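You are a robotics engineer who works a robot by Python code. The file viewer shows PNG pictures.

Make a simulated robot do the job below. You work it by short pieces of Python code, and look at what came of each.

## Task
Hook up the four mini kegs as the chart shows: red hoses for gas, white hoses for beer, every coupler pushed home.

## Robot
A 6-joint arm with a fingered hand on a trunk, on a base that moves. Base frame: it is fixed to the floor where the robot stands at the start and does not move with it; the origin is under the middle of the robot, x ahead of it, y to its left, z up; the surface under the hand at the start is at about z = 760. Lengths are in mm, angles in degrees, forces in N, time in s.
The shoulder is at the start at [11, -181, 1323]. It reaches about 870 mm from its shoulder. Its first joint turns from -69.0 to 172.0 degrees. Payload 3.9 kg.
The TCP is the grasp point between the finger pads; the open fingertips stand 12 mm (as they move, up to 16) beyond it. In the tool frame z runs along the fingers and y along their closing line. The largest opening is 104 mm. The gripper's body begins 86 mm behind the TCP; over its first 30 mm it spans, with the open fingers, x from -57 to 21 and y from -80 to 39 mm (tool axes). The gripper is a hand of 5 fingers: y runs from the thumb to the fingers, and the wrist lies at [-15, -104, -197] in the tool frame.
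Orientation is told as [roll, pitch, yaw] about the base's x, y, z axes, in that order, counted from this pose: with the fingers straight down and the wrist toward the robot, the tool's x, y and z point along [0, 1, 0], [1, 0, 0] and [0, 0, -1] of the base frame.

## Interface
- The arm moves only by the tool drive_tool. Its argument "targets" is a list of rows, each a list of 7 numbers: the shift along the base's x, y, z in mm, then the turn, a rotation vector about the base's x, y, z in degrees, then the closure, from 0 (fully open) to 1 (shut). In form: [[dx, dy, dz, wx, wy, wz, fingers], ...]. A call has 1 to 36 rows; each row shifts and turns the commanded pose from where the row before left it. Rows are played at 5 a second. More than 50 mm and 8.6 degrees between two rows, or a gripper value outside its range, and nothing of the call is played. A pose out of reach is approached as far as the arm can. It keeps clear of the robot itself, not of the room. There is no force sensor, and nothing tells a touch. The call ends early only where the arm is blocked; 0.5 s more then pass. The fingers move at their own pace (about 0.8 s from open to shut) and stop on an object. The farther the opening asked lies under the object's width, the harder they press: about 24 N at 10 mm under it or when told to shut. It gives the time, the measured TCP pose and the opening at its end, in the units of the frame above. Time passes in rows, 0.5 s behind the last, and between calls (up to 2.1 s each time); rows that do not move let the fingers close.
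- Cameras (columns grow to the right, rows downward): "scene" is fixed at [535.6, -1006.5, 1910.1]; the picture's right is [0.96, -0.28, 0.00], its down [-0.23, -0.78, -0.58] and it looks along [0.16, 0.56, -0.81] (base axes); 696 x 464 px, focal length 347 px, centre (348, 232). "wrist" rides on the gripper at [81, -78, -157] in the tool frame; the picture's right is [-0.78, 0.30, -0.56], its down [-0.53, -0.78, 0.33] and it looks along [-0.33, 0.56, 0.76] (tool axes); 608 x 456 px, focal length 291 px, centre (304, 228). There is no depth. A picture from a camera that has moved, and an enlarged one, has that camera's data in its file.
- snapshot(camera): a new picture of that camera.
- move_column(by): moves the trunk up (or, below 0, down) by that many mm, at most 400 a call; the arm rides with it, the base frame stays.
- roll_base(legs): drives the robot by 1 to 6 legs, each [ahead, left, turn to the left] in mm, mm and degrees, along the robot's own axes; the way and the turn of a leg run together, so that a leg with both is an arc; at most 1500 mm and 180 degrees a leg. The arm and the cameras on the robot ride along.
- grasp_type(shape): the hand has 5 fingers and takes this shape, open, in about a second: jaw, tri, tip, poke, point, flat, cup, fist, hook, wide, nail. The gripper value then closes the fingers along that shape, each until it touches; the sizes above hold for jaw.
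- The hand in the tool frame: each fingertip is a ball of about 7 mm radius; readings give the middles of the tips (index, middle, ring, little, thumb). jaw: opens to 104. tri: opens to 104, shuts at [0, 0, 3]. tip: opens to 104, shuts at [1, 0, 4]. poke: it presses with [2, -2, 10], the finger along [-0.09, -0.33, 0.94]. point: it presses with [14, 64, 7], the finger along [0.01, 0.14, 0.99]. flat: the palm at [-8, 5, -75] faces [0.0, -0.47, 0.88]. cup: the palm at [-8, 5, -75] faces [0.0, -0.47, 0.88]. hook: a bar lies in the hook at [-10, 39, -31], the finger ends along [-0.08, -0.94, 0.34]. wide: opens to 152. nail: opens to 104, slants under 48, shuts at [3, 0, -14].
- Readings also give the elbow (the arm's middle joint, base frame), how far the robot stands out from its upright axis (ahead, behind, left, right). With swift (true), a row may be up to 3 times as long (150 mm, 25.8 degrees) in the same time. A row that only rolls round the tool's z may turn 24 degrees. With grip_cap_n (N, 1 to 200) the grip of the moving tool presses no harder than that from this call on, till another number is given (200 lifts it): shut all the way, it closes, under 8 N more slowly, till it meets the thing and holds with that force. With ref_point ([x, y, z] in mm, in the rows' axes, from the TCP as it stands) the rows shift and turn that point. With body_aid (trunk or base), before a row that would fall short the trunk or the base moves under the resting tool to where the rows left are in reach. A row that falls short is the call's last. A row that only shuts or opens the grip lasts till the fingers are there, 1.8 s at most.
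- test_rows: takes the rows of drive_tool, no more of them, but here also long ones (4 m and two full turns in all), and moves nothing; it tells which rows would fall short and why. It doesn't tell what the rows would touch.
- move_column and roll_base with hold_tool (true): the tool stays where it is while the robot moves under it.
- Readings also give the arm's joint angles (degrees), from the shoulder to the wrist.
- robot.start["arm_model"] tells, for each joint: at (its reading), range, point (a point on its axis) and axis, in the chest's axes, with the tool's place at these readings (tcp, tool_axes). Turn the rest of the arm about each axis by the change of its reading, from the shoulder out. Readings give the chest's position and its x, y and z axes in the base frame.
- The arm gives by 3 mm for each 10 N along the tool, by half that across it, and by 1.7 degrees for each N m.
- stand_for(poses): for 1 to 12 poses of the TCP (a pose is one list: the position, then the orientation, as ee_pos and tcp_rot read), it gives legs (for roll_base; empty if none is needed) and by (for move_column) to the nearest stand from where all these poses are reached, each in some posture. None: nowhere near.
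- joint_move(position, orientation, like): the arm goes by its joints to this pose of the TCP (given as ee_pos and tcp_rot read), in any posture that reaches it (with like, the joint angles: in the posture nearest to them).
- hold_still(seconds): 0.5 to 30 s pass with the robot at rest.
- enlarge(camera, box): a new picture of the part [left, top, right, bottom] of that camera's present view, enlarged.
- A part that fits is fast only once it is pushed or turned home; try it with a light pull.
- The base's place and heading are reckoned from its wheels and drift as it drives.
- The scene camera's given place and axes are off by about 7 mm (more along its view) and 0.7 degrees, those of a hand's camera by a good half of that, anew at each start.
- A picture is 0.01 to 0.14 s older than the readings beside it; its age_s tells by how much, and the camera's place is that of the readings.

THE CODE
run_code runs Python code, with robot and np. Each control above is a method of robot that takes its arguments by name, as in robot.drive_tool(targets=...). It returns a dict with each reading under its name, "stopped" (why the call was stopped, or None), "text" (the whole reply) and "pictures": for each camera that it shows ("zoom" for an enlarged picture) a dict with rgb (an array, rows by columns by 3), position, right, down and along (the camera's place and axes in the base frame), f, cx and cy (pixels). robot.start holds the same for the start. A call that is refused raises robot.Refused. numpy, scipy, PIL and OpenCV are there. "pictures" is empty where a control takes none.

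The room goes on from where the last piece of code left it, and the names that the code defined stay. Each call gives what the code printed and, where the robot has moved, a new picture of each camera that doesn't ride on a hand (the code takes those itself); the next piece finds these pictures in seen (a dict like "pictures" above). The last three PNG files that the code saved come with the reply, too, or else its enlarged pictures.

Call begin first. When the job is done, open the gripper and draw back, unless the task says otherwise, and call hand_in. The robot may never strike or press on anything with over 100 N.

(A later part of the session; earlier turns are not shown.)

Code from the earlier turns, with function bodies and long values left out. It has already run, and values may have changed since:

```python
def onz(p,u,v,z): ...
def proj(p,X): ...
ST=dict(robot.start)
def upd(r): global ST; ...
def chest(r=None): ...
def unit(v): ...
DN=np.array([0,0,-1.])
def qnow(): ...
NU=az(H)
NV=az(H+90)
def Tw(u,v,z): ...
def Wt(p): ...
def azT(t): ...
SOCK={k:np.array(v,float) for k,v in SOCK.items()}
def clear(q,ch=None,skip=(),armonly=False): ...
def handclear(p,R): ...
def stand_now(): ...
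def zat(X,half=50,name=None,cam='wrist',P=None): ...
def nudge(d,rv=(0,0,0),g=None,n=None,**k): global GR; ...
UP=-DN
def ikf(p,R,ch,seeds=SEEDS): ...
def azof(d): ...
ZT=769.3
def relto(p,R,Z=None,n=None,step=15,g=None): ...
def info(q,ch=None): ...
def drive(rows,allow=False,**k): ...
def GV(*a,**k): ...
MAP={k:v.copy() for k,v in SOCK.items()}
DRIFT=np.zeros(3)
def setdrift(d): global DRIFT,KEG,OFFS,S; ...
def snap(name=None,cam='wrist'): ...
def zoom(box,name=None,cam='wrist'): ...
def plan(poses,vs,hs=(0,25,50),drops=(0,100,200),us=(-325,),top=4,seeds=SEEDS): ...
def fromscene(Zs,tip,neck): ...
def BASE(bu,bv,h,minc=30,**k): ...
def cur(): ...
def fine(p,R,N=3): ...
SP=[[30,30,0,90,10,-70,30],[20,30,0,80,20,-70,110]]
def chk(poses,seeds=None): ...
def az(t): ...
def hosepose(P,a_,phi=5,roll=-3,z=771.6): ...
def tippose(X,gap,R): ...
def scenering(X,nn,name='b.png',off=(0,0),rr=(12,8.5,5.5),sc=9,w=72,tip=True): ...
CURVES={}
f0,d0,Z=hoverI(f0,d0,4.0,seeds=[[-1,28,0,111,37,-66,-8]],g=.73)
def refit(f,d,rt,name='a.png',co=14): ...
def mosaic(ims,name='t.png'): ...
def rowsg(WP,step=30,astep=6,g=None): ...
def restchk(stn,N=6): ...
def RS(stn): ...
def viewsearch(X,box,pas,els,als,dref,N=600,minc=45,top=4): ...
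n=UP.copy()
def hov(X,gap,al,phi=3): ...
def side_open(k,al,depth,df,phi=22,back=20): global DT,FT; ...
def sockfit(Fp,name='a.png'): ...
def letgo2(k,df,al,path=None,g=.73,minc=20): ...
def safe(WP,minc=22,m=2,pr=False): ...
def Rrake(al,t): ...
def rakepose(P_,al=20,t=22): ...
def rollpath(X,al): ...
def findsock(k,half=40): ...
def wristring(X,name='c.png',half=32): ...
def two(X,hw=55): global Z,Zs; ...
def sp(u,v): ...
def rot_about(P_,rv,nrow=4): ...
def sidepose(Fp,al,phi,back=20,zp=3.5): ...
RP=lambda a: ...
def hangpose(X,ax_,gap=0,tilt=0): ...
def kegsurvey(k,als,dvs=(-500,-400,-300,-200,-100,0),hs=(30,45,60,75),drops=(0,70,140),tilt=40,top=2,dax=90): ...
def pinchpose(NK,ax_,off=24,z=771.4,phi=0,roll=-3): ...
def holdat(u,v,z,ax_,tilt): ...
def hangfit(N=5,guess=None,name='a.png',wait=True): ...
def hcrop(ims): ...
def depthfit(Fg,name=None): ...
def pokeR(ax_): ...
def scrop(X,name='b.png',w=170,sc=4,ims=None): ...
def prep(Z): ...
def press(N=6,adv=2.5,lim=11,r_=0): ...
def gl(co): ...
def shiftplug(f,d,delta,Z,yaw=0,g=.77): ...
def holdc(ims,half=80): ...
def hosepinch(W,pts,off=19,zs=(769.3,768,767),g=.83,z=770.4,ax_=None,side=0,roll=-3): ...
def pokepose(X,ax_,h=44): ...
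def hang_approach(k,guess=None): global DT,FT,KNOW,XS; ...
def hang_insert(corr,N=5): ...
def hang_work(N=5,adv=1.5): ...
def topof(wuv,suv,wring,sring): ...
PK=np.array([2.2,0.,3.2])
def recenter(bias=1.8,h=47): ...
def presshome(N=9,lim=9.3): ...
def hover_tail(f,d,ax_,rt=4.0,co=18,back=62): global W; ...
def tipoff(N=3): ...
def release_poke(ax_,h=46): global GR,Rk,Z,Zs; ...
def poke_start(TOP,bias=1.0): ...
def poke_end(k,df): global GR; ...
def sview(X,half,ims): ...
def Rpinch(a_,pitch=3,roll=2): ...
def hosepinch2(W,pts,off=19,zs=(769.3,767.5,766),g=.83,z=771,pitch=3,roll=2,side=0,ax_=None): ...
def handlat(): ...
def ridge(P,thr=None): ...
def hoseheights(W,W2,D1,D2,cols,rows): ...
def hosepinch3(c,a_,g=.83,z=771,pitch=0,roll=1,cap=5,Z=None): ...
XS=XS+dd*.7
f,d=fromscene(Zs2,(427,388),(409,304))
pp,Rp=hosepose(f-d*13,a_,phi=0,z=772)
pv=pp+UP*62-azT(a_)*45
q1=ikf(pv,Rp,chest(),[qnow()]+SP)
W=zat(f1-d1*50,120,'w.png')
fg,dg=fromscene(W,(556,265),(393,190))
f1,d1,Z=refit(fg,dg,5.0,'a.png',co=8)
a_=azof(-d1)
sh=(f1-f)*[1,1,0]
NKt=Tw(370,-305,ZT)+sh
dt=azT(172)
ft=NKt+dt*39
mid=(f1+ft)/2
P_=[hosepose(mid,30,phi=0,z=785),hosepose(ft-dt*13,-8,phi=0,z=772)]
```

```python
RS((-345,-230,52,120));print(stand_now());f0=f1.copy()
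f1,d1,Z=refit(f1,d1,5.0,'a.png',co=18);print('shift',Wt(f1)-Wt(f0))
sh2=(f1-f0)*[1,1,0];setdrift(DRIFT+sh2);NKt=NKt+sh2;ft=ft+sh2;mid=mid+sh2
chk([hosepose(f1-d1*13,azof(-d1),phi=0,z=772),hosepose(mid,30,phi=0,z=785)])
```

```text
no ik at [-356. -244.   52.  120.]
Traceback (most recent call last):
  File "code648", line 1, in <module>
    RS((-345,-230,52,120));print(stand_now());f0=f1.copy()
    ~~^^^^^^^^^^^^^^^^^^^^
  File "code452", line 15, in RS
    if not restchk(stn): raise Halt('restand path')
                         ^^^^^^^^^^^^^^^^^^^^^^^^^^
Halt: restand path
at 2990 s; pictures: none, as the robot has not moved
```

```python
nudge(UP*20,n=2);BASE(-345,-235,52);print(stand_now(),Wt(cur()[0]));f0=f1.copy()
a_=azof(-d1);pp,Rp=hosepose(f1-d1*13,a_,phi=0,z=772);pv=pp+UP*62-azT(a_)*40;safe([(pv,Rp)]);relto(pv,Rp,step=20);nudge([0,0,0],n=2)
f1,d1,Z=refit(f1,d1,5.0,'a.png',co=18);print('shift',Wt(f1)-Wt(f0))
sh2=(f1-f0)*[1,1,0];setdrift(DRIFT+sh2);NKt=NKt+sh2;ft=ft+sh2;mid=mid+sh2
chk([hosepose(f1-d1*13,azof(-d1),phi=0,z=772),hosepose(mid,30,phi=0,z=785)])
```

```text
stand (-343, -235, 52.0, 120.0) None
(-343, -235, 52.0, 120.0) [ 489.8 -382.1  853. ]
path: arm (183, 'table', 15) hand (94, 'table', 8) score 10
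plug [ 481.8 -404.1  769.4] -99.5 score 0.62 tool [28.8 -2.1 66.5]
shift [0.6 1.5 0.1]
   (array([ 14.,  53.,   0.,  56.,  24., -48.,  47.]), 31, (127, 'table', 15), [(32, 'table', 8), (224, 'sign', 15)])
   (array([ 29.,  39.,   0.,  55.,  -5., -88.,  93.]), 25, (129, 'table', 15), [(45, 'table', 8), (199, 'kegl', 0)])
at 2995 s; pictures: scene, a.png
```

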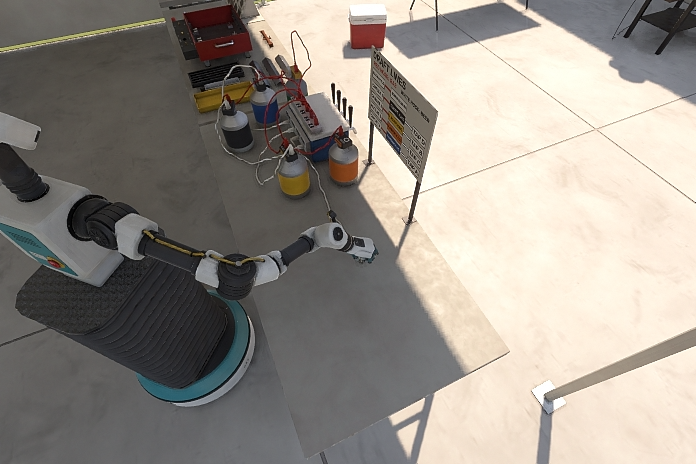

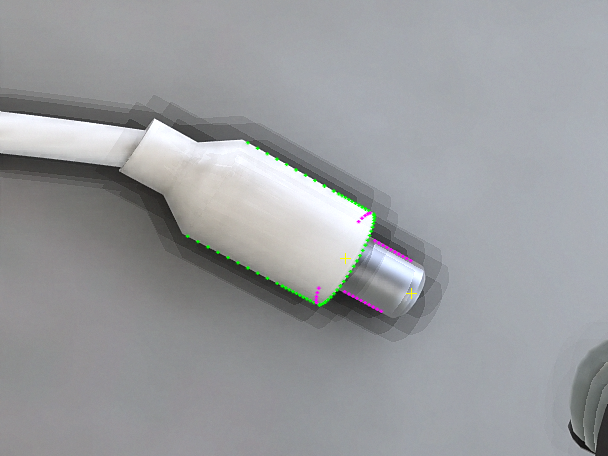

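```python
NK1=f1-d1*39;W=zat(NK1+azT(100)*15,100,'w.png');D1=ridge(W);print(proj(W,NK1))
u0,v0=proj(W,NK1);pts=[]
for du in (-50,-100,-150,-200):
    u=int(u0+du);r0=int(v0-70);v=r0+int(D1[r0:r0+120,u].argmax());pts.append(onz(W,u,v,769.5));print(u,v,Wt(pts[-1]).round(1))
a_=azof(pts[2]-pts[0]);c=NK1+unit((pts[1]-NK1)*[1,1,0])*20;print(a_)
hosepinch3(c,a_,cap=6)
```

```text
[373.2 249.3]
323 244 [ 485.4 -355.1  769.5]
273 238 [ 482.9 -345.1  769.5]
223 232 [ 480.5 -335.6  769.5]
173 226 [ 478.2 -326.6  769.5]
104.0
   (array([ 24.,  52.,   0.,  49.,  43., -48.,   9.]), 24, (157, 'table', 15), [(33, 'table', 9), (198, 'sign', 15)])
  fine [-0.9  1.3 -0.1] [-0.  -0.   0.1]
z 772.1994463772
[[10.4, 5.8, 5.3], [-8.4, 6.6, 4.4], [-25.4, -5.9, -57.3], [-36.0, -8.4, -62.8], [0.2, -12.1, 4.9]]
[[10.4, 5.8, 5.3], [-8.3, 6.5, 4.4], [-25.0, -5.3, -65.7], [-37.2, -4.7, -70.6], [1.6, -11.8, 5.0]]
at 3004 s; pictures: scene, w.png, a.png, b.png
```

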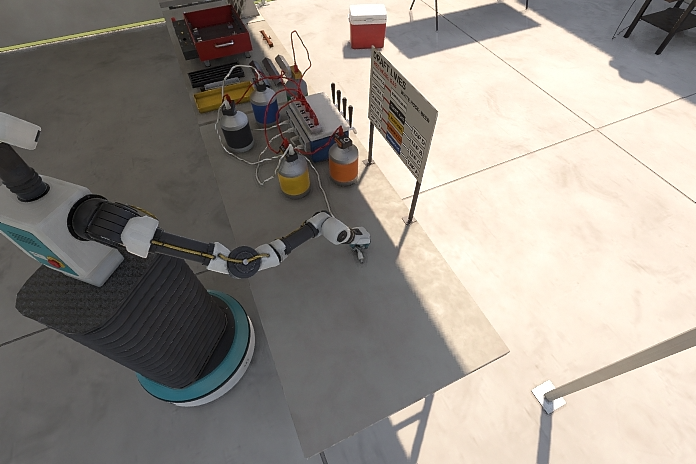

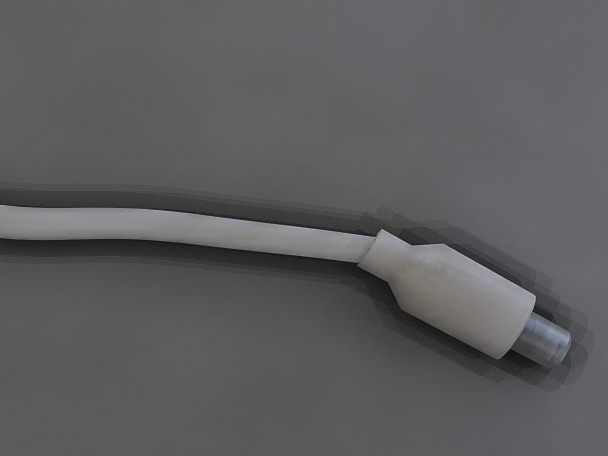

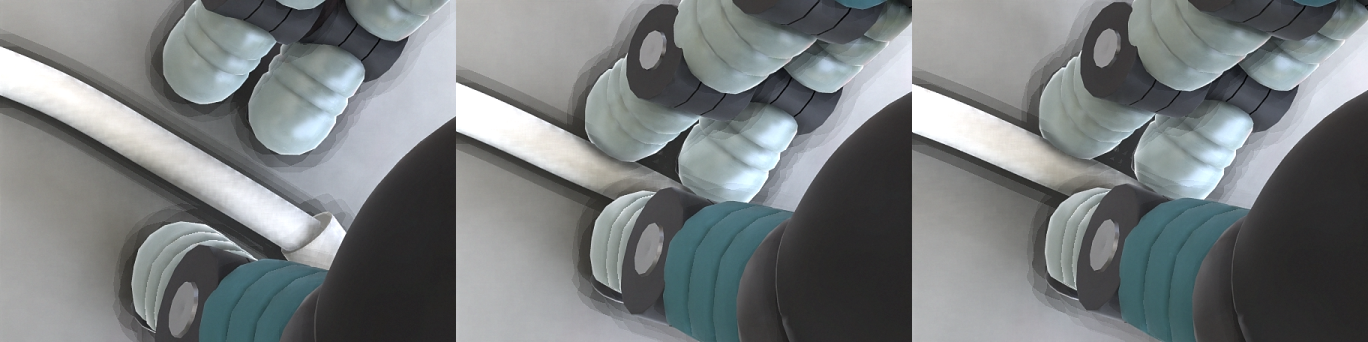

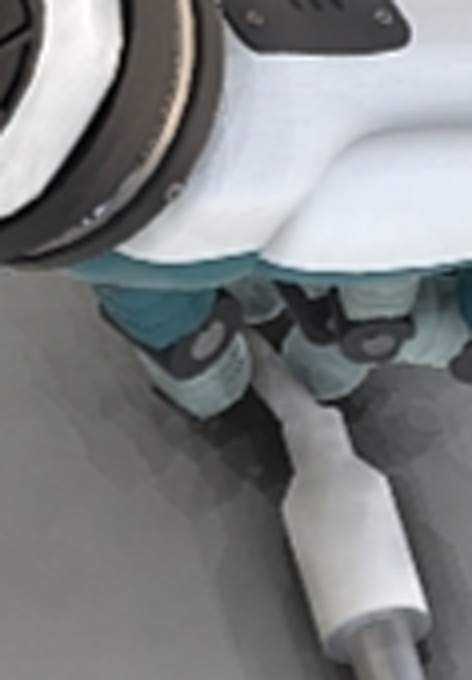

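```python
ims=[];nudge([0,0,0],n=3,grip_cap_n=10);print(ST['fingertips']);holdc(ims,60)
nudge(UP*25+azT(104)*5,n=5);print(ST['fingertips']);holdc(ims,60)
nudge(UP*40+azT(104)*15,n=6);nudge([0,0,0],n=5);print(ST['fingertips']);holdc(ims,60);mosaic(ims,'a.png');Zs=zat(cur()[0]-UP*15,26,'s.png',cam='scene')
```

```text
[[10.4, 5.8, 5.3], [-8.3, 6.5, 4.4], [-25.0, -5.3, -65.7], [-37.2, -4.7, -70.6], [1.4, -11.8, 4.9]]
[[10.4, 5.8, 5.3], [-8.3, 6.5, 4.4], [-25.0, -5.3, -65.7], [-37.2, -4.7, -70.6], [1.4, -11.8, 4.9]]
[[10.4, 5.8, 5.3], [-8.3, 6.5, 4.4], [-25.0, -5.3, -65.7], [-37.2, -4.7, -70.6], [1.4, -11.8, 4.9]]
at 3010 s; pictures: scene, a.png, s.png
```

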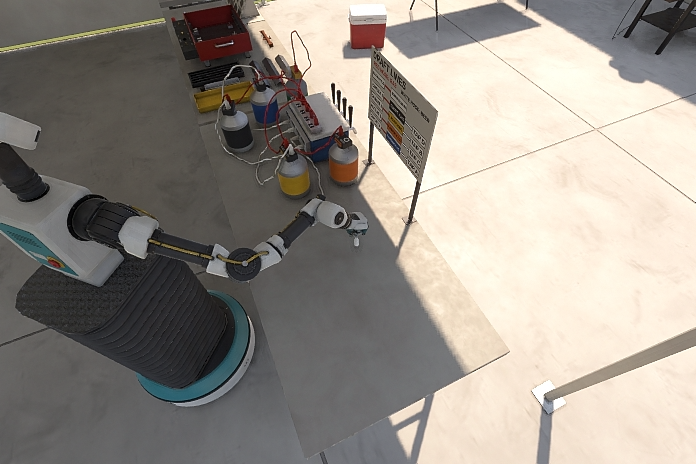

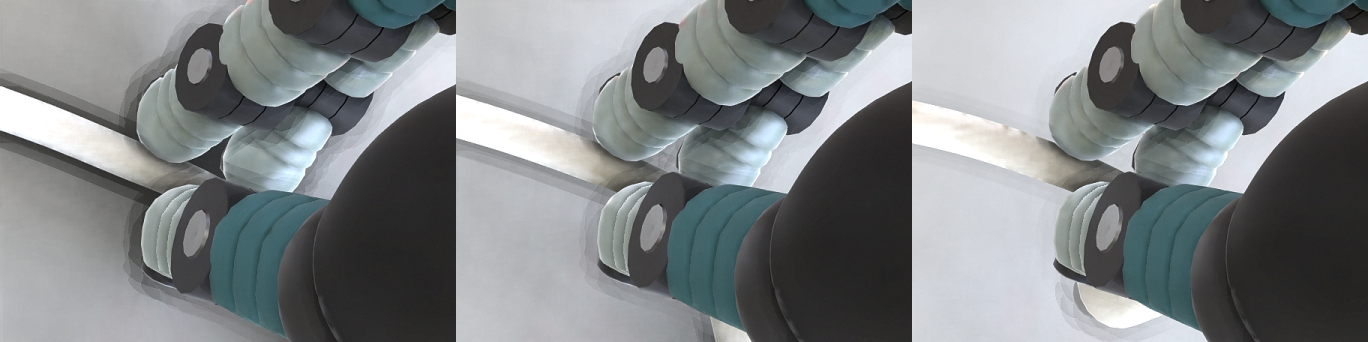

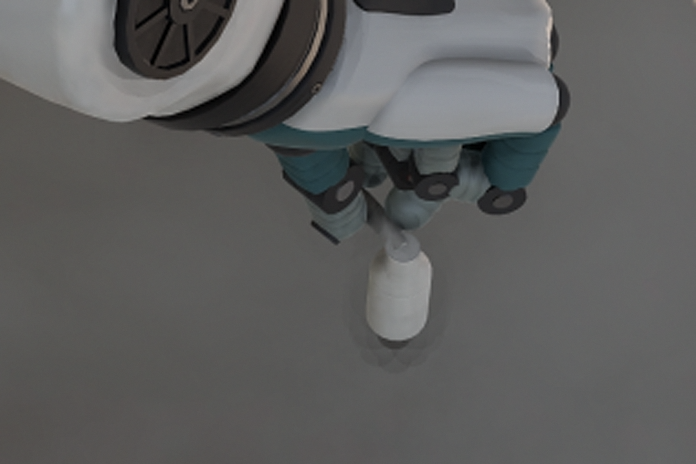

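```python
X=SOCK['aB'];print(Wt(X),Wt(cur()[0]),stand_now())
for ax_ in (120,135,150):
    P_=[hangpose(X+UP*60-NV*40,ax_,0,25),hangpose(X,ax_,-16,25),pokepose(X,ax_,37)]
    print(ax_,[handclear(*p_)[:2] for p_ in P_[1:]]);o=plan(P_,vs=(-400,-320,-240,-160,-80),hs=(36,44,52,60),drops=(120,170,220,270),us=(-330,-290),top=4,seeds=SP)
```

```text
[613.2  18.5 986. ] [ 479.4 -326.6  842.6] (-343, -235, 52.0, 120.0)
120 [[(26, 'plaG', 9), (51, 'kega', 8)], [(45, 'plaG', 9), (58, 'kega', 8)]]
   (31.8, 32, (66, 'pllB', 12), (-290, -80, 52, 220), [[75, 50, 67, 31, -75, -3], [63, 47, 71, 30, -67, 3], [75, 47, 57, 33, -72, -3]])
   (31.0, 31, (71, 'pllB', 13), (-290, -160, 60, 220), [[74, 53, 66, 28, -74, 2], [62, 50, 68, 26, -65, 8], [74, 50, 56, 29, -70, 2]])
   (30.5, 30, (60, 'pllB', 12), (-290, -160, 60, 270), [[90, 51, 63, 23, -81, -3], [74, 51, 70, 26, -73, 6], [87, 50, 55, 26, -77, -1]])
   (29.5, 30, (76, 'pllB', 13), (-290, -80, 52, 170), [[64, 50, 68, 33, -68, 0], [56, 45, 68, 30, -60, 4], [67, 46, 55, 34, -65, -4]])
135 [[(27, 'plaG', 9), (51, 'kega', 8)], [(42, 'plaG', 9), (57, 'kega', 8)]]
   (16.0, 16, (88, 'pllB', 9), (-290, -80, 60, 270), [[91, 64, 58, 48, -85, -21], [60, 74, 71, 66, -66, -7], [95, 60, 44, 44, -82, -25]])
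   (15.1, 15, (111, 'pllB', 12), (-290, -160, 60, 220), [[78, 57, 61, 45, -75, -15], [64, 55, 65, 47, -65, -9], [86, 51, 40, 40, -71, -22]])
   (14.0, 14, (116, 'pllB', 9), (-290, -80, 60, 220), [[66, 71, 64, 62, -72, -14], [44, 74, 71, 69, -56, -6], [77, 61, 47, 53, -74, -23]])
   (13.8, 14, (99, 'pllB', 12), (-290, -160, 60, 270), [[95, 54, 56, 37, -83, -19], [76, 56, 66, 45, -73, -10], [100, 50, 39, 34, -78, -23]])
150 [[(28, 'plaG', 9), (49, 'kega', 8)], [(40, 'plaG', 9), (50, 'sign', 6)]]
at 3010 s; pictures: none, as the robot has not moved
```

```python
WP=[holdat(485,-300,930,108,8),holdat(495,-250,1020,114,18),holdat(505,-200,1090,120,26)]
safe(WP);drive(rowsg(WP,step=20,astep=4));print(ST['fingertips'],np.round(qnow()))
Z=snap('w.png');print({k:proj(Z,SOCK[k]).round() for k in ('aB','aG','lB','lG')})
Zs=zoom([260,100,410,250],'s.png','scene')
for ax_,t in ((128,30),(128,38),(135,38)):
    P_=[hangpose(X+UP*60-NV*30,ax_,0,t),hangpose(X,ax_,-16,t),pokepose(X,112,37)]
    print(ax_,t,[handclear(*p_)[:2] for p_ in P_[1:]]);o=plan(P_,vs=(-320,-240,-160,-80),hs=(44,52,60),drops=(120,170,220),us=(-320,-290),top=3,seeds=SP)
```

```text
path: arm (243, 'table', 9) hand (146, 'table', 8) score 3
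[[10.4, 5.8, 5.3], [-8.3, 6.5, 4.4], [-25.0, -5.3, -65.7], [-37.2, -4.7, -70.6], [1.4, -11.8, 4.9]] [ 31.  65.   0.  86.  44. -55.  19.]
{'aB': array([165., 161.]), 'aG': array([140., 137.]), 'lB': array([-224.,  138.]), 'lG': array([-274.,   82.])}
128 30 [[(28, 'plaG', 9), (48, 'kega', 8)], [(46, 'plaG', 9), (59, 'kega', 8)]]
   (35.6, 36, (77, 'pllB', 12), (-290, -80, 52, 220), [[70, 54, 70, 45, -69, -7], [57, 53, 74, 45, -59, -2], [73, 45, 61, 24, -72, 7]])
   (33.4, 33, (89, 'pllB', 12), (-290, -80, 52, 170), [[59, 54, 70, 46, -62, -6], [50, 51, 70, 44, -53, -4], [64, 44, 58, 25, -65, 8]])
   (32.0, 32, (83, 'pllB', 12), (-290, -160, 60, 220), [[67, 58, 70, 41, -67, -1], [54, 57, 73, 41, -57, 5], [72, 48, 59, 21, -70, 11]])
128 38 [[(30, 'plaG', 9), (44, 'kega', 8)], [(46, 'plaG', 9), (59, 'kega', 8)]]
   (29.0, 29, (69, 'pllB', 15), (-290, -80, 52, 220), [[57, 61, 78, 51, -56, 0], [46, 58, 80, 47, -46, 5], [73, 45, 61, 24, -72, 7]])
   (28.0, 28, (71, 'pllB', 15), (-290, -80, 52, 170), [[47, 60, 77, 51, -48, 1], [41, 54, 75, 46, -40, 2], [64, 44, 58, 25, -65, 8]])
   (26.8, 27, (77, 'pllB', 15), (-290, -80, 44, 220), [[71, 43, 72, 41, -62, -9], [61, 40, 73, 39, -53, -7], [81, 32, 52, 16, -69, 2]])
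135 38 [[(31, 'plaG', 9), (43, 'kega', 8)], [(46, 'plaG', 9), (59, 'kega', 8)]]
   (28.4, 28, (89, 'pllB', 12), (-290, -80, 52, 170), [[49, 62, 73, 65, -49, -12], [42, 57, 72, 62, -41, -13], [64, 44, 58, 25, -65, 8]])
   (27.4, 27, (77, 'pllB', 12), (-290, -80, 52, 220), [[60, 63, 73, 63, -57, -11], [48, 61, 76, 62, -46, -8], [73, 45, 61, 24, -72, 7]])
   (26.7, 27, (80, 'pllB', 12), (-290, -80, 44, 220), [[73, 45, 67, 52, -63, -18], [63, 42, 70, 52, -55, -17], [81, 32, 52, 16, -69, 2]])
at 3017 s; pictures: scene, w.png, s.png
```

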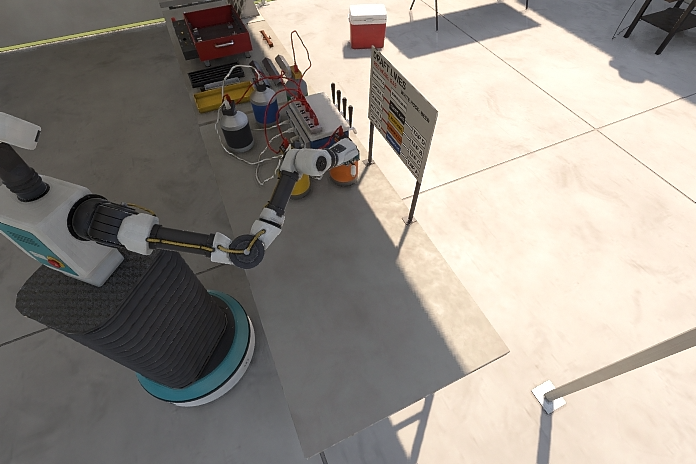

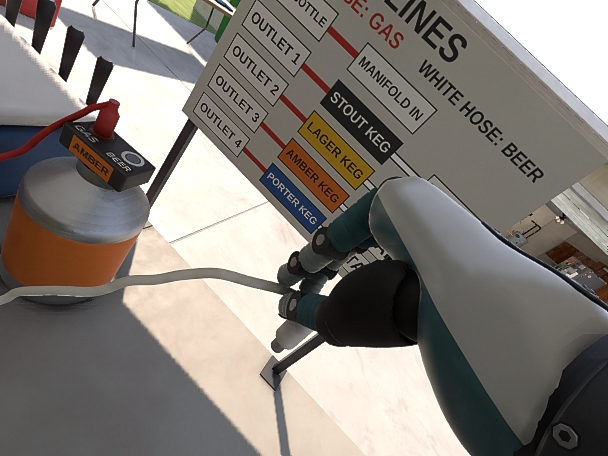

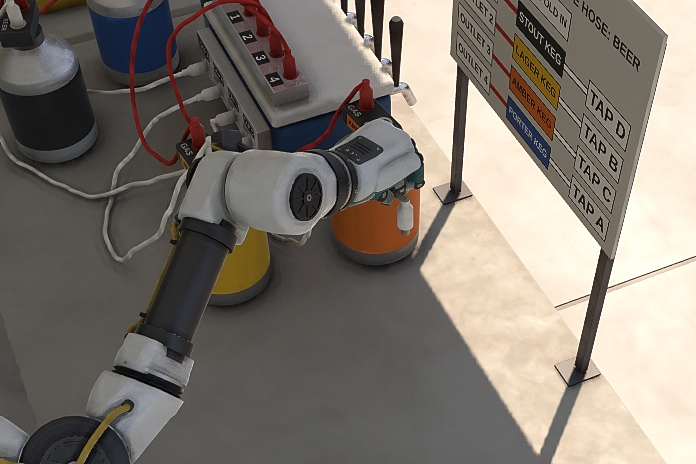

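```python
X=onz(Z,132,158,MAP['aB'][2]);d_=X-MAP['aB'];d_[2]=0;setdrift(d_);print(Wt(DRIFT+NU*300.7),Wt(X))
X=findsock('aB',half=30)
for ax_,t in ((130,30),(138,30)):
    P_=[hangpose(X+UP*60-NV*30,ax_,0,t),hangpose(X,ax_,-16,t),pokepose(X,120,37)]
    print(ax_,t);o=plan(P_,vs=(-320,-240,-160,-80),hs=(44,52,60),drops=(120,170,220),us=(-330,-310),top=4,seeds=SP)
```

```text
[23.6 63.8  0. ] [573.8  24.  986. ]
socket aB [863.7 147.7 985.4] vs map [ 1.5 -0.  -0.6] z-based [ 0.9 -0.8  0. ] inl 1.0 elev 34
z-based [574.6  23.1 986. ] size [575.2  23.8 985.4] best [574.8  23.4 985.8] inl 1.0
130 30
   (34.3, 34, (96, 'pllB', 15), (-310, -80, 52, 120), [[45, 56, 75, 50, -55, -3], [40, 49, 72, 46, -47, -4], [54, 45, 60, 35, -60, 1]])
   (32.6, 33, (94, 'pllB', 15), (-310, -80, 52, 170), [[53, 57, 76, 50, -61, -2], [45, 53, 76, 47, -53, 0], [60, 47, 64, 35, -67, 2]])
   (32.6, 33, (92, 'pllB', 13), (-310, -80, 52, 220), [[65, 57, 76, 49, -70, -3], [52, 56, 80, 48, -59, 1], [69, 49, 66, 35, -74, 2]])
   (32.4, 32, (88, 'pllB', 13), (-310, -80, 44, 220), [[76, 40, 70, 39, -73, -11], [65, 38, 73, 38, -65, -8], [79, 34, 57, 26, -73, -4]])
138 30
   (32.5, 33, (115, 'pllB', 12), (-310, -80, 52, 120), [[48, 57, 70, 63, -56, -16], [43, 52, 68, 61, -49, -18], [54, 45, 60, 35, -60, 1]])
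   (32.4, 32, (89, 'hw3', 9), (-310, -80, 44, 220), [[79, 42, 65, 48, -75, -20], [68, 41, 69, 49, -66, -18], [79, 34, 57, 26, -73, -4]])
   (31.5, 32, (98, 'pllB', 12), (-310, -160, 52, 220), [[77, 45, 66, 44, -72, -14], [66, 44, 69, 45, -63, -12], [78, 37, 57, 22, -71, 1]])
   (31.3, 31, (95, 'pllB', 12), (-310, -80, 52, 220), [[68, 59, 71, 59, -71, -14], [54, 58, 76, 61, -60, -10], [69, 49, 66, 35, -74, 2]])
at 3020 s; pictures: c.png
```

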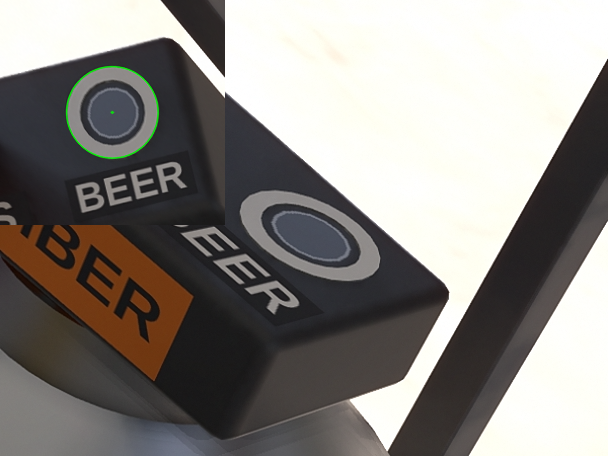

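```python
nudge(UP*10,n=2);BASE(-318,-100,52,minc=45);print(stand_now(),Wt(cur()[0]),ST['fingertips'][0],clear(qnow(),armonly=True))
Z=snap('w.png');print({k:proj(Z,SOCK[k]).round() for k in ('aB','aG')})
Zs=zoom([260,100,410,250],'s.png','scene')
```

```text
stand (-317, -103, 51.9, 120.0) None
(-317, -103, 51.9, 120.0) [ 531.1  -62.5 1100.7] [10.4, 5.8, 5.3] (192, 'pllB', 15)
{'aB': array([186., 269.]), 'aG': array([155., 238.])}
at 3024 s; pictures: scene, w.png, s.png
```

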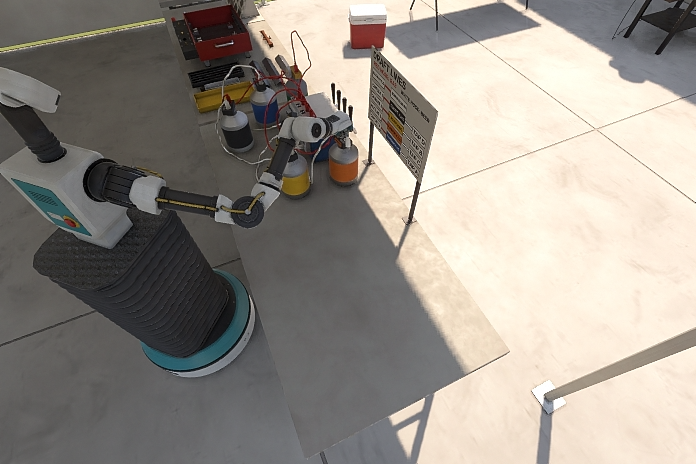

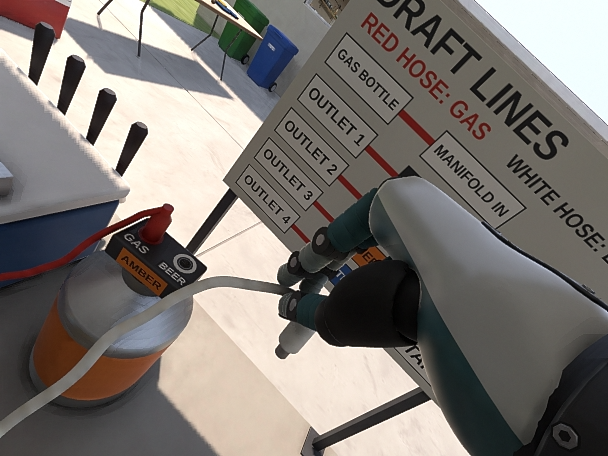

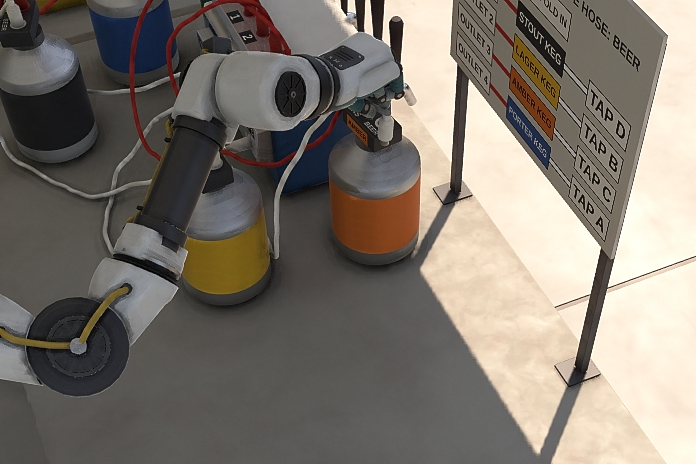

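```python
X=findsock('aB',half=34)
p,R=hangpose(X,136,0,28);p=p+R[:,0]*-4;chk([(p,R),(p-UP*16,R),pokepose(X,122,37)])
WP=[(p+UP*58,R),(p+UP*34,R)];safe(WP);drive(rowsg(WP,step=12,astep=3));nudge([0,0,0],n=6)
hang_approach('aB')
```

```text
socket aB [864.2 152.9 987.3] vs map [0.9 5.7 1.3] z-based [1.9 6.3 0. ] inl 1.0 elev 46
z-based [577.6  29.4 986. ] size [576.4  28.9 987.3] best [577.2  29.2 986.4] inl 1.0
   (array([ 56.,  44.,   0.,  58.,  49., -54., -21.]), 33, (135, 'pllB', 13), [(44, 'plaG', 9), (63, 'kega', 8)])
   (array([ 54.,  44.,   0.,  58.,  50., -52., -21.]), 33, (125, 'pllB', 13), [(29, 'plaG', 9), (48, 'kega', 8)])
   (array([ 64.,  40.,   0.,  48.,  32., -58.,  -7.]), 23, (123, 'pllB', 12), [(45, 'plaG', 9), (58, 'kega', 8)])
path: arm (151, 'pllB', 12) hand (75, 'plaG', 8) score 33
socket aB [863.2 153.9 987.2] vs map [-1.7  0.5  1.2] z-based [-0.7  0.8  0. ] inl 1.0 elev 49
z-based [576.7  30.1 986. ] size [575.6  30.  987.2] best [576.3  30.1 986.4] inl 1.0
0.36 F tool [-22.1 -20.6  52.2] neck tool [-17.1  -9.3  15.3] d [ 0.2  0.1 -1. ]
0.46 F tool [-19.9 -21.2  42.8] neck tool [-22.2  -0.3   9.9] d [-0.1 -0.  -1. ]
0.44 F tool [-19.9 -21.8  43.9] neck tool [-21.   -2.2  10.2] d [-0. -0. -1.]
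Traceback (most recent call last):
  File "code656", line 4, in <module>
    hang_approach('aB')
    ~~~~~~~~~~~~~^^^^^^
  File "code549", line 5, in hang_approach
    if not good: raise Halt('no hang fit')
                 ^^^^^^^^^^^^^^^^^^^^^^^^^
Halt: no hang fit
at 3037 s; pictures: scene, c.png, t.png
```

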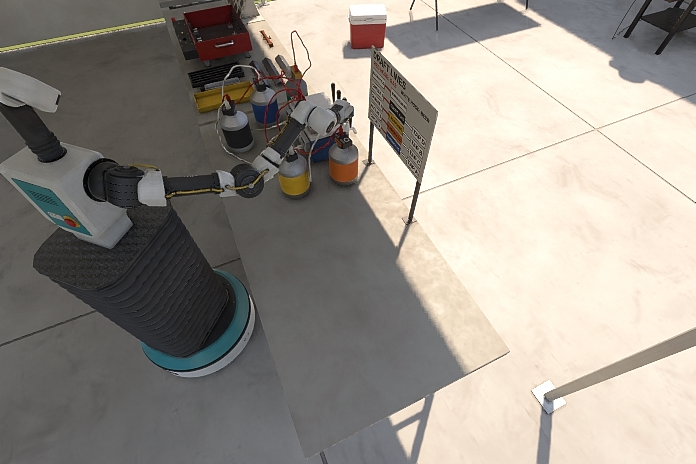

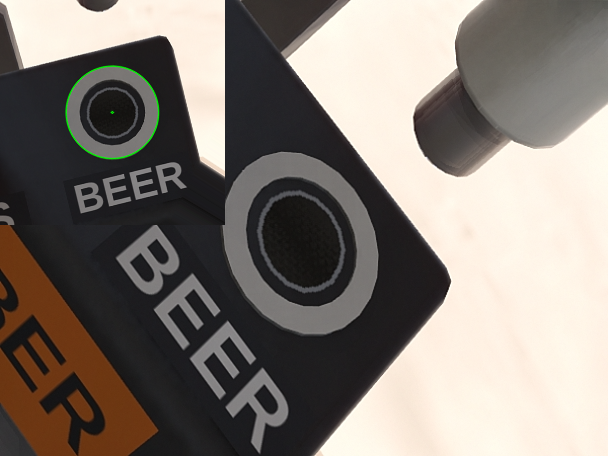

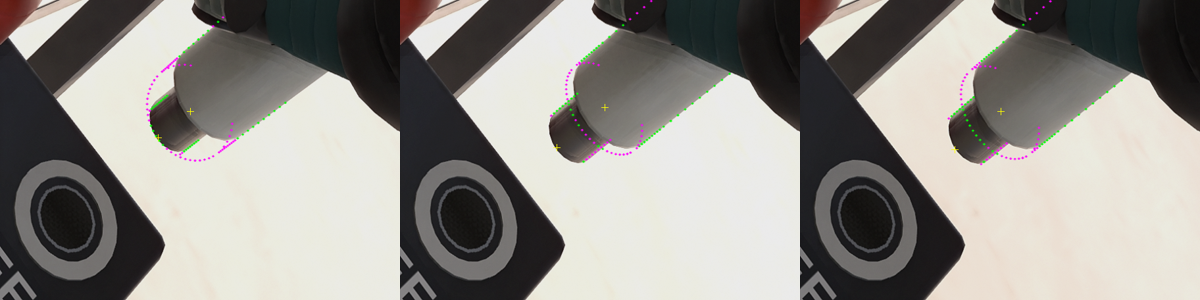

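```python
upd(robot.hold_still(seconds=6))
p,R=cur();FT=np.array([-20.5,-3,5.5])+R.T@DN*39;DT=R.T@DN;pt,_=tippose(XS,9,R);safe([(pt+UP*8,R),(pt,R)])
relto(pt+UP*8,R,step=4);relto(pt+UP*2,R,step=2);fine(pt,R,N=3);upd(robot.hold_still(seconds=4))
Z=wristring(XS,'a.png',half=45);Zs=scenering(XS,n,'b.png');nudge([0,0,0],n=1);Z2=wristring(XS,'c.png',half=45);print(ST['fingertips'][0])
```

```text
path: arm (140, 'pllB', 12) hand (57, 'plaG', 9) score 33
  fine [ 1.5  0.4 -0.9] [-0.4 -0.1 -0. ]
px/mm u [ 6.  -3.1] v [-4.3 -8.3] z [ 5.2 -4.2]
px per mm: u [12.  -3.7] v [-5.5 -8. ] z [ -0.2 -10.7]
px/mm u [ 6.  -3.1] v [-4.4 -8.3] z [ 5.2 -4.3]
[10.4, 5.8, 5.3]
at 3054 s; pictures: scene, a.png, b.png, c.png
```

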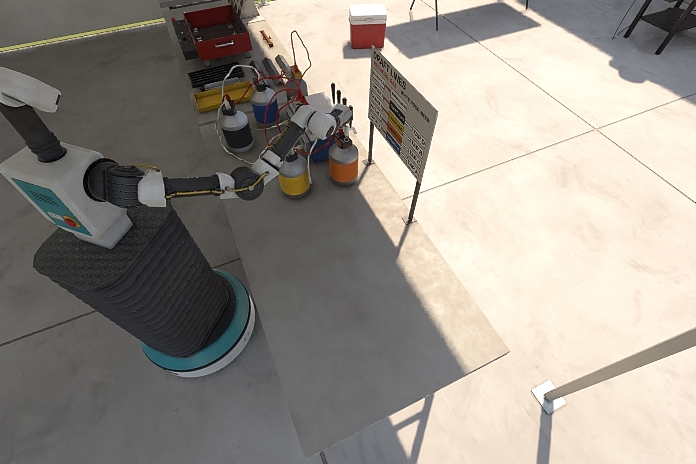

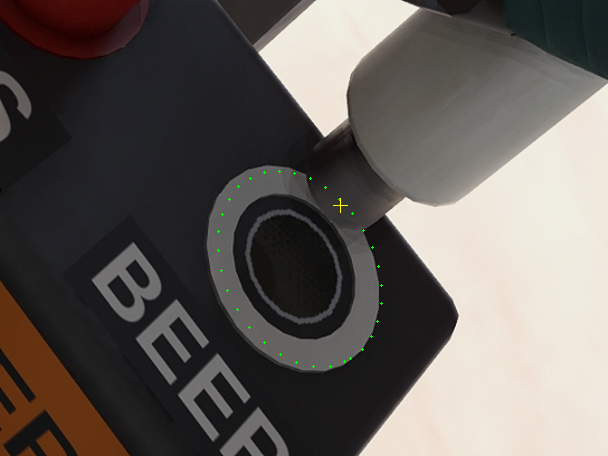

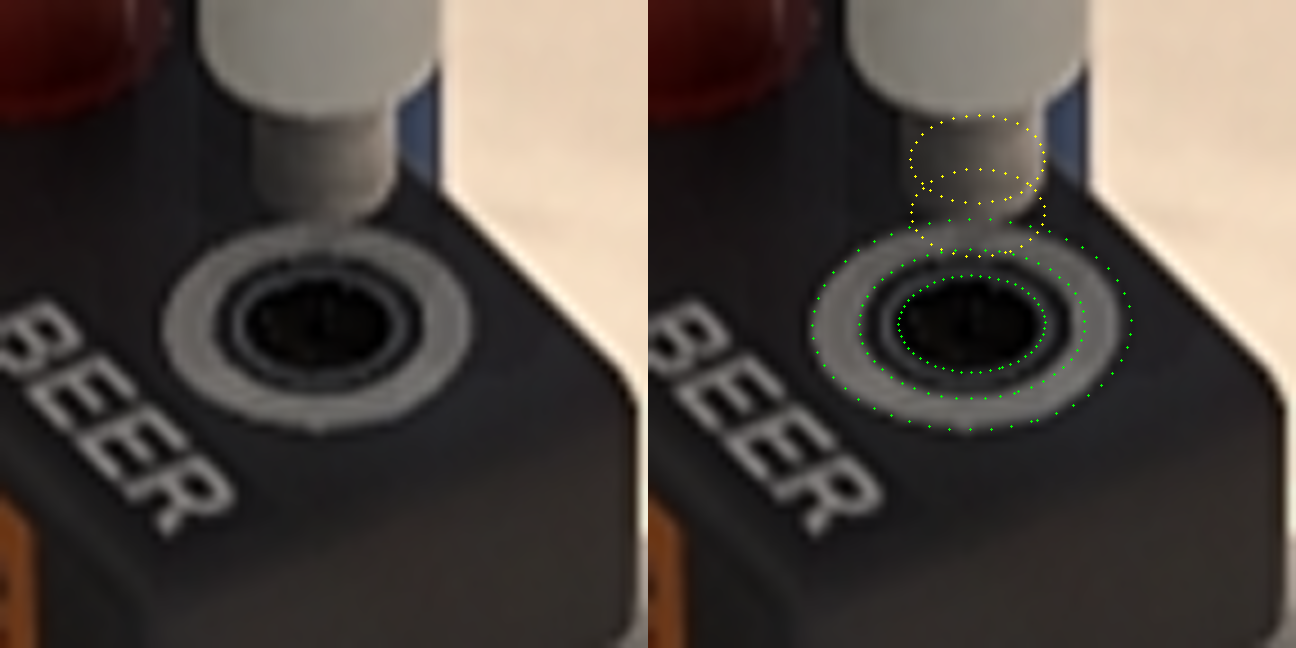

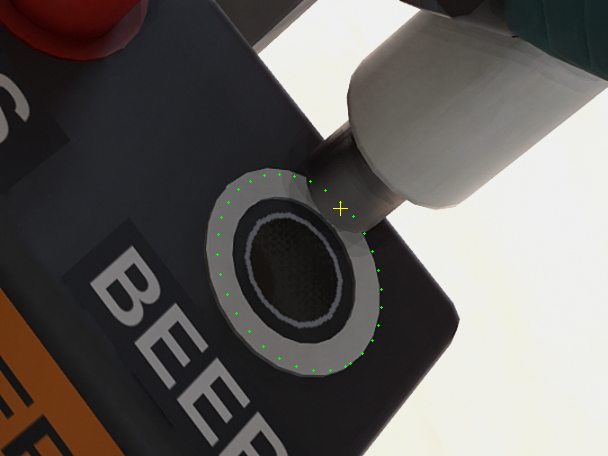

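```python
nudge(-NU*1.8-NV*3.3-UP*6.5,n=10);upd(robot.hold_still(seconds=3))
Z=wristring(XS,'a.png',half=45);Zs=scenering(XS,n,'b.png')
```

```text
px/mm u [ 5.9 -2.8] v [-4.4 -8.2] z [ 5.3 -4.4]
px per mm: u [12.  -3.7] v [-5.5 -8. ] z [ -0.2 -10.7]
at 3059 s; pictures: scene, a.png, b.png
```

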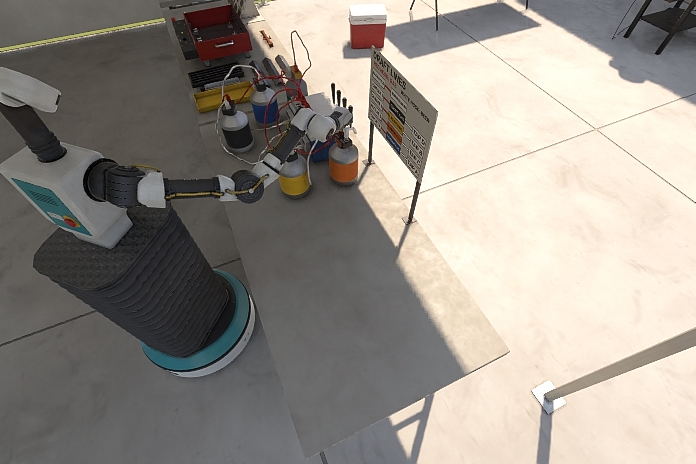

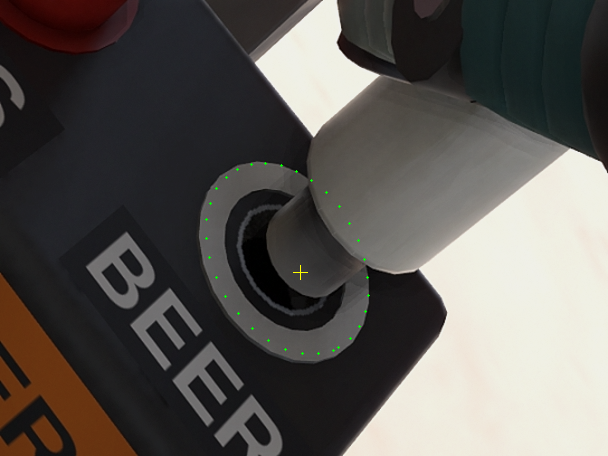

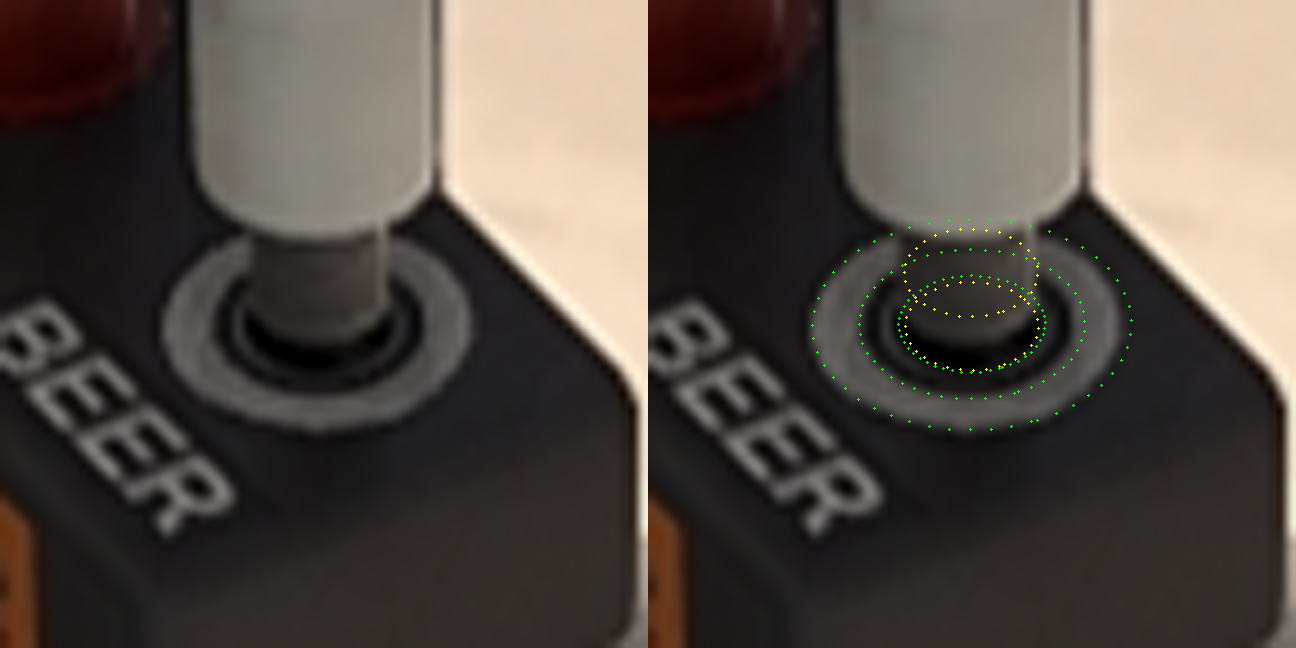

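```python
nudge(NU*.15+NV*.55,n=3);nudge([0,0,0],n=3);ims=[]
for dz in (3.5,3.5,3):
    nudge(-n*dz,n=4);hcrop(ims)
mosaic(ims,'c.png');scrop(XS+n*22,w=150);print(ST['fingertips'])
```

```text
[[10.4, 5.8, 5.3], [-8.3, 6.5, 4.4], [-25.0, -5.3, -65.7], [-37.2, -4.7, -70.6], [1.4, -11.8, 4.9]]
at 3064 s; pictures: scene, c.png, b.png
```

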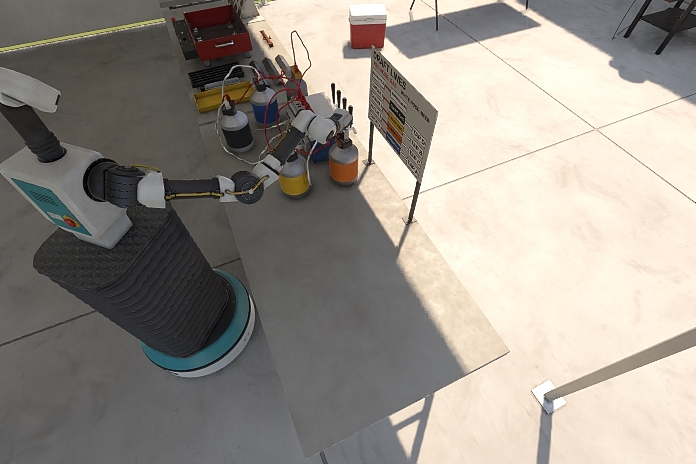

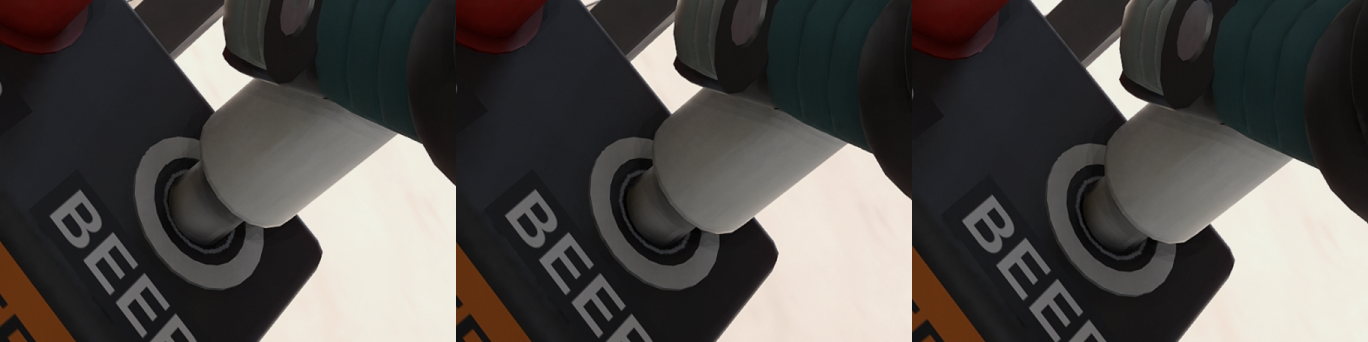

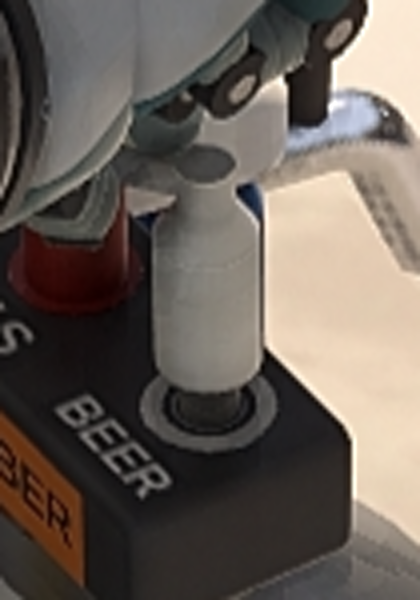

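```python
hang_work(6,.65)
```

```text
[[10.4, 5.8, 5.3], [-8.3, 6.5, 4.4]] [1.4, -11.8, 4.9]
at 3076 s; pictures: scene, a.png, b.png
```

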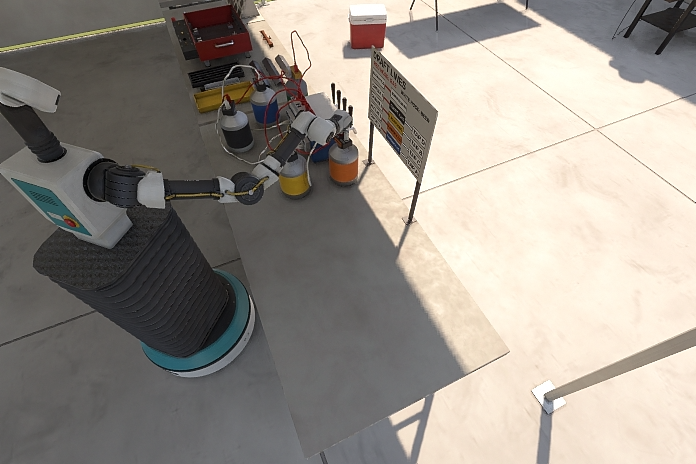

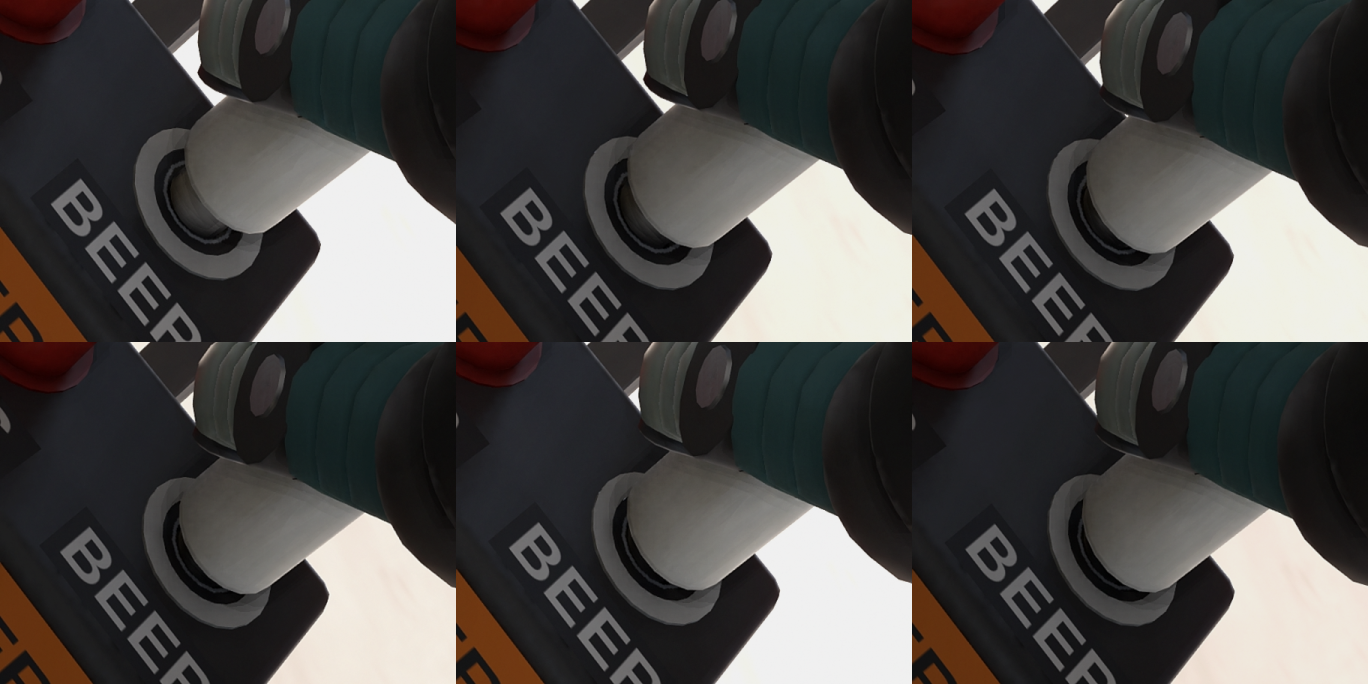

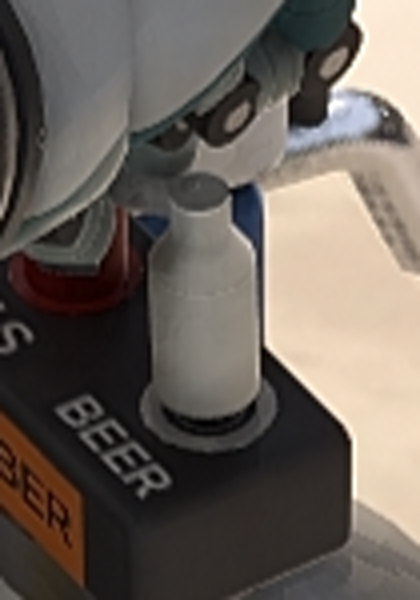

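```python
nudge(n*2.5,n=2);nudge([0,0,0],g=.83);p,R=cur();nudge(-R[:,2]*22,n=4);nudge(n*26,n=3)
GR=0.;upd(robot.grasp_type(shape='poke'));Rk=pokeR(122);pk=XS+UP*(46+7+22)-Rk@PK;safe([(pk,Rk),(pk-UP*40,Rk)]);relto(pk,Rk,step=10);nudge([0,0,0],n=2)
Z=zat(XS+n*28,60,'w.png');Zs=zat(XS+n*25,25,'s.png',cam='scene');print('wrist',proj(Z,XS),proj(Z,XS+n*46),'scene',proj(Zs,XS),proj(Zs,XS+n*46),ST['fingertips'][0])
```

```text
path: arm (117, 'pllB', 12) hand (38, 'plaG', 9) score 23
wrist [210.7 320.5] [359. 185.] scene [355.6 303.8] [354.3 175. ] [2.6, 1.4, 3.6]
at 3084 s; pictures: scene, w.png, s.png
```

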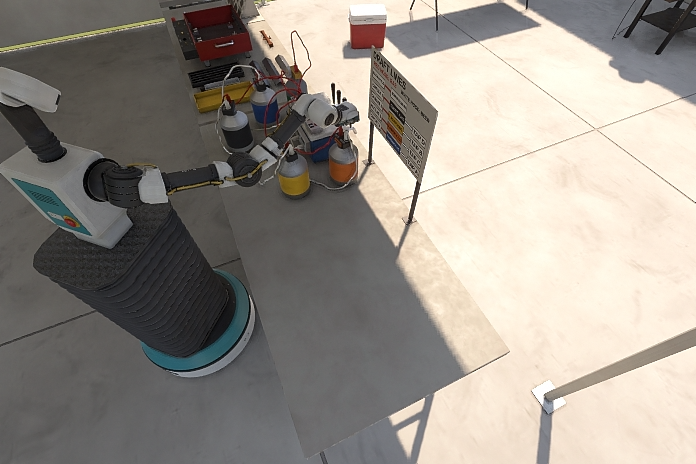

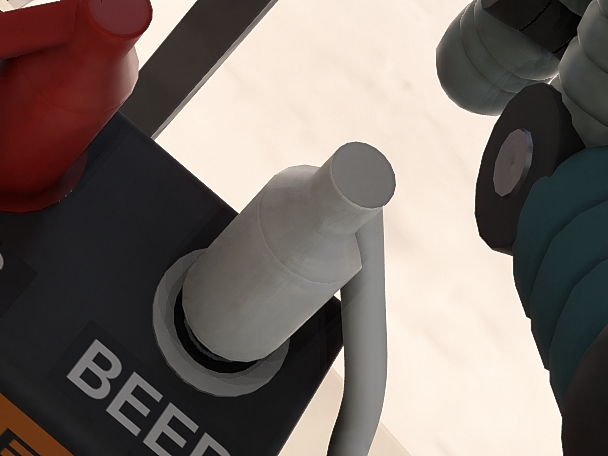

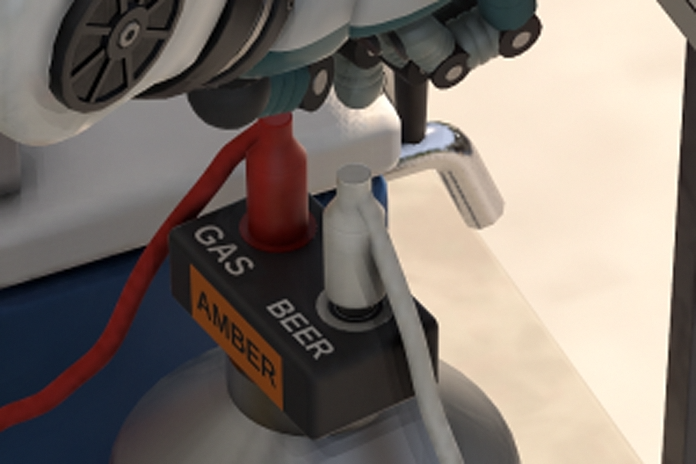

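```python
TOP=topof((363,175),(354,175),(221,323),(355,309))
dd=onz(Z,221,323,XS[2])-XS;print(Wt(XS+dd)-Wt(XS));XS=XS+dd*.7;TOP=TOP+dd*.7
poke_start(TOP,bias=.6);Z=zat(XS+n*28,55,'w.png')
```

```text
top-ring [ 0.7  2.  46. ] err 1.4 2.0 ring-XS [-0.1 -1.4  0.1]
[ 1.2 -1.3  0. ]
  start top 48.9 deficit -0.3 side [-1.1  0.2  0. ] lat [0.1 2.8 0. ] tip [2.6 1.4 3.6]
  touch top 45.5 deficit 1.8 side [-0.7 -1.   0. ] lat [0.6 1.7 0. ] tip [2.6 1.4 3.6]
at 3092 s; pictures: scene, c.png, w.png
```

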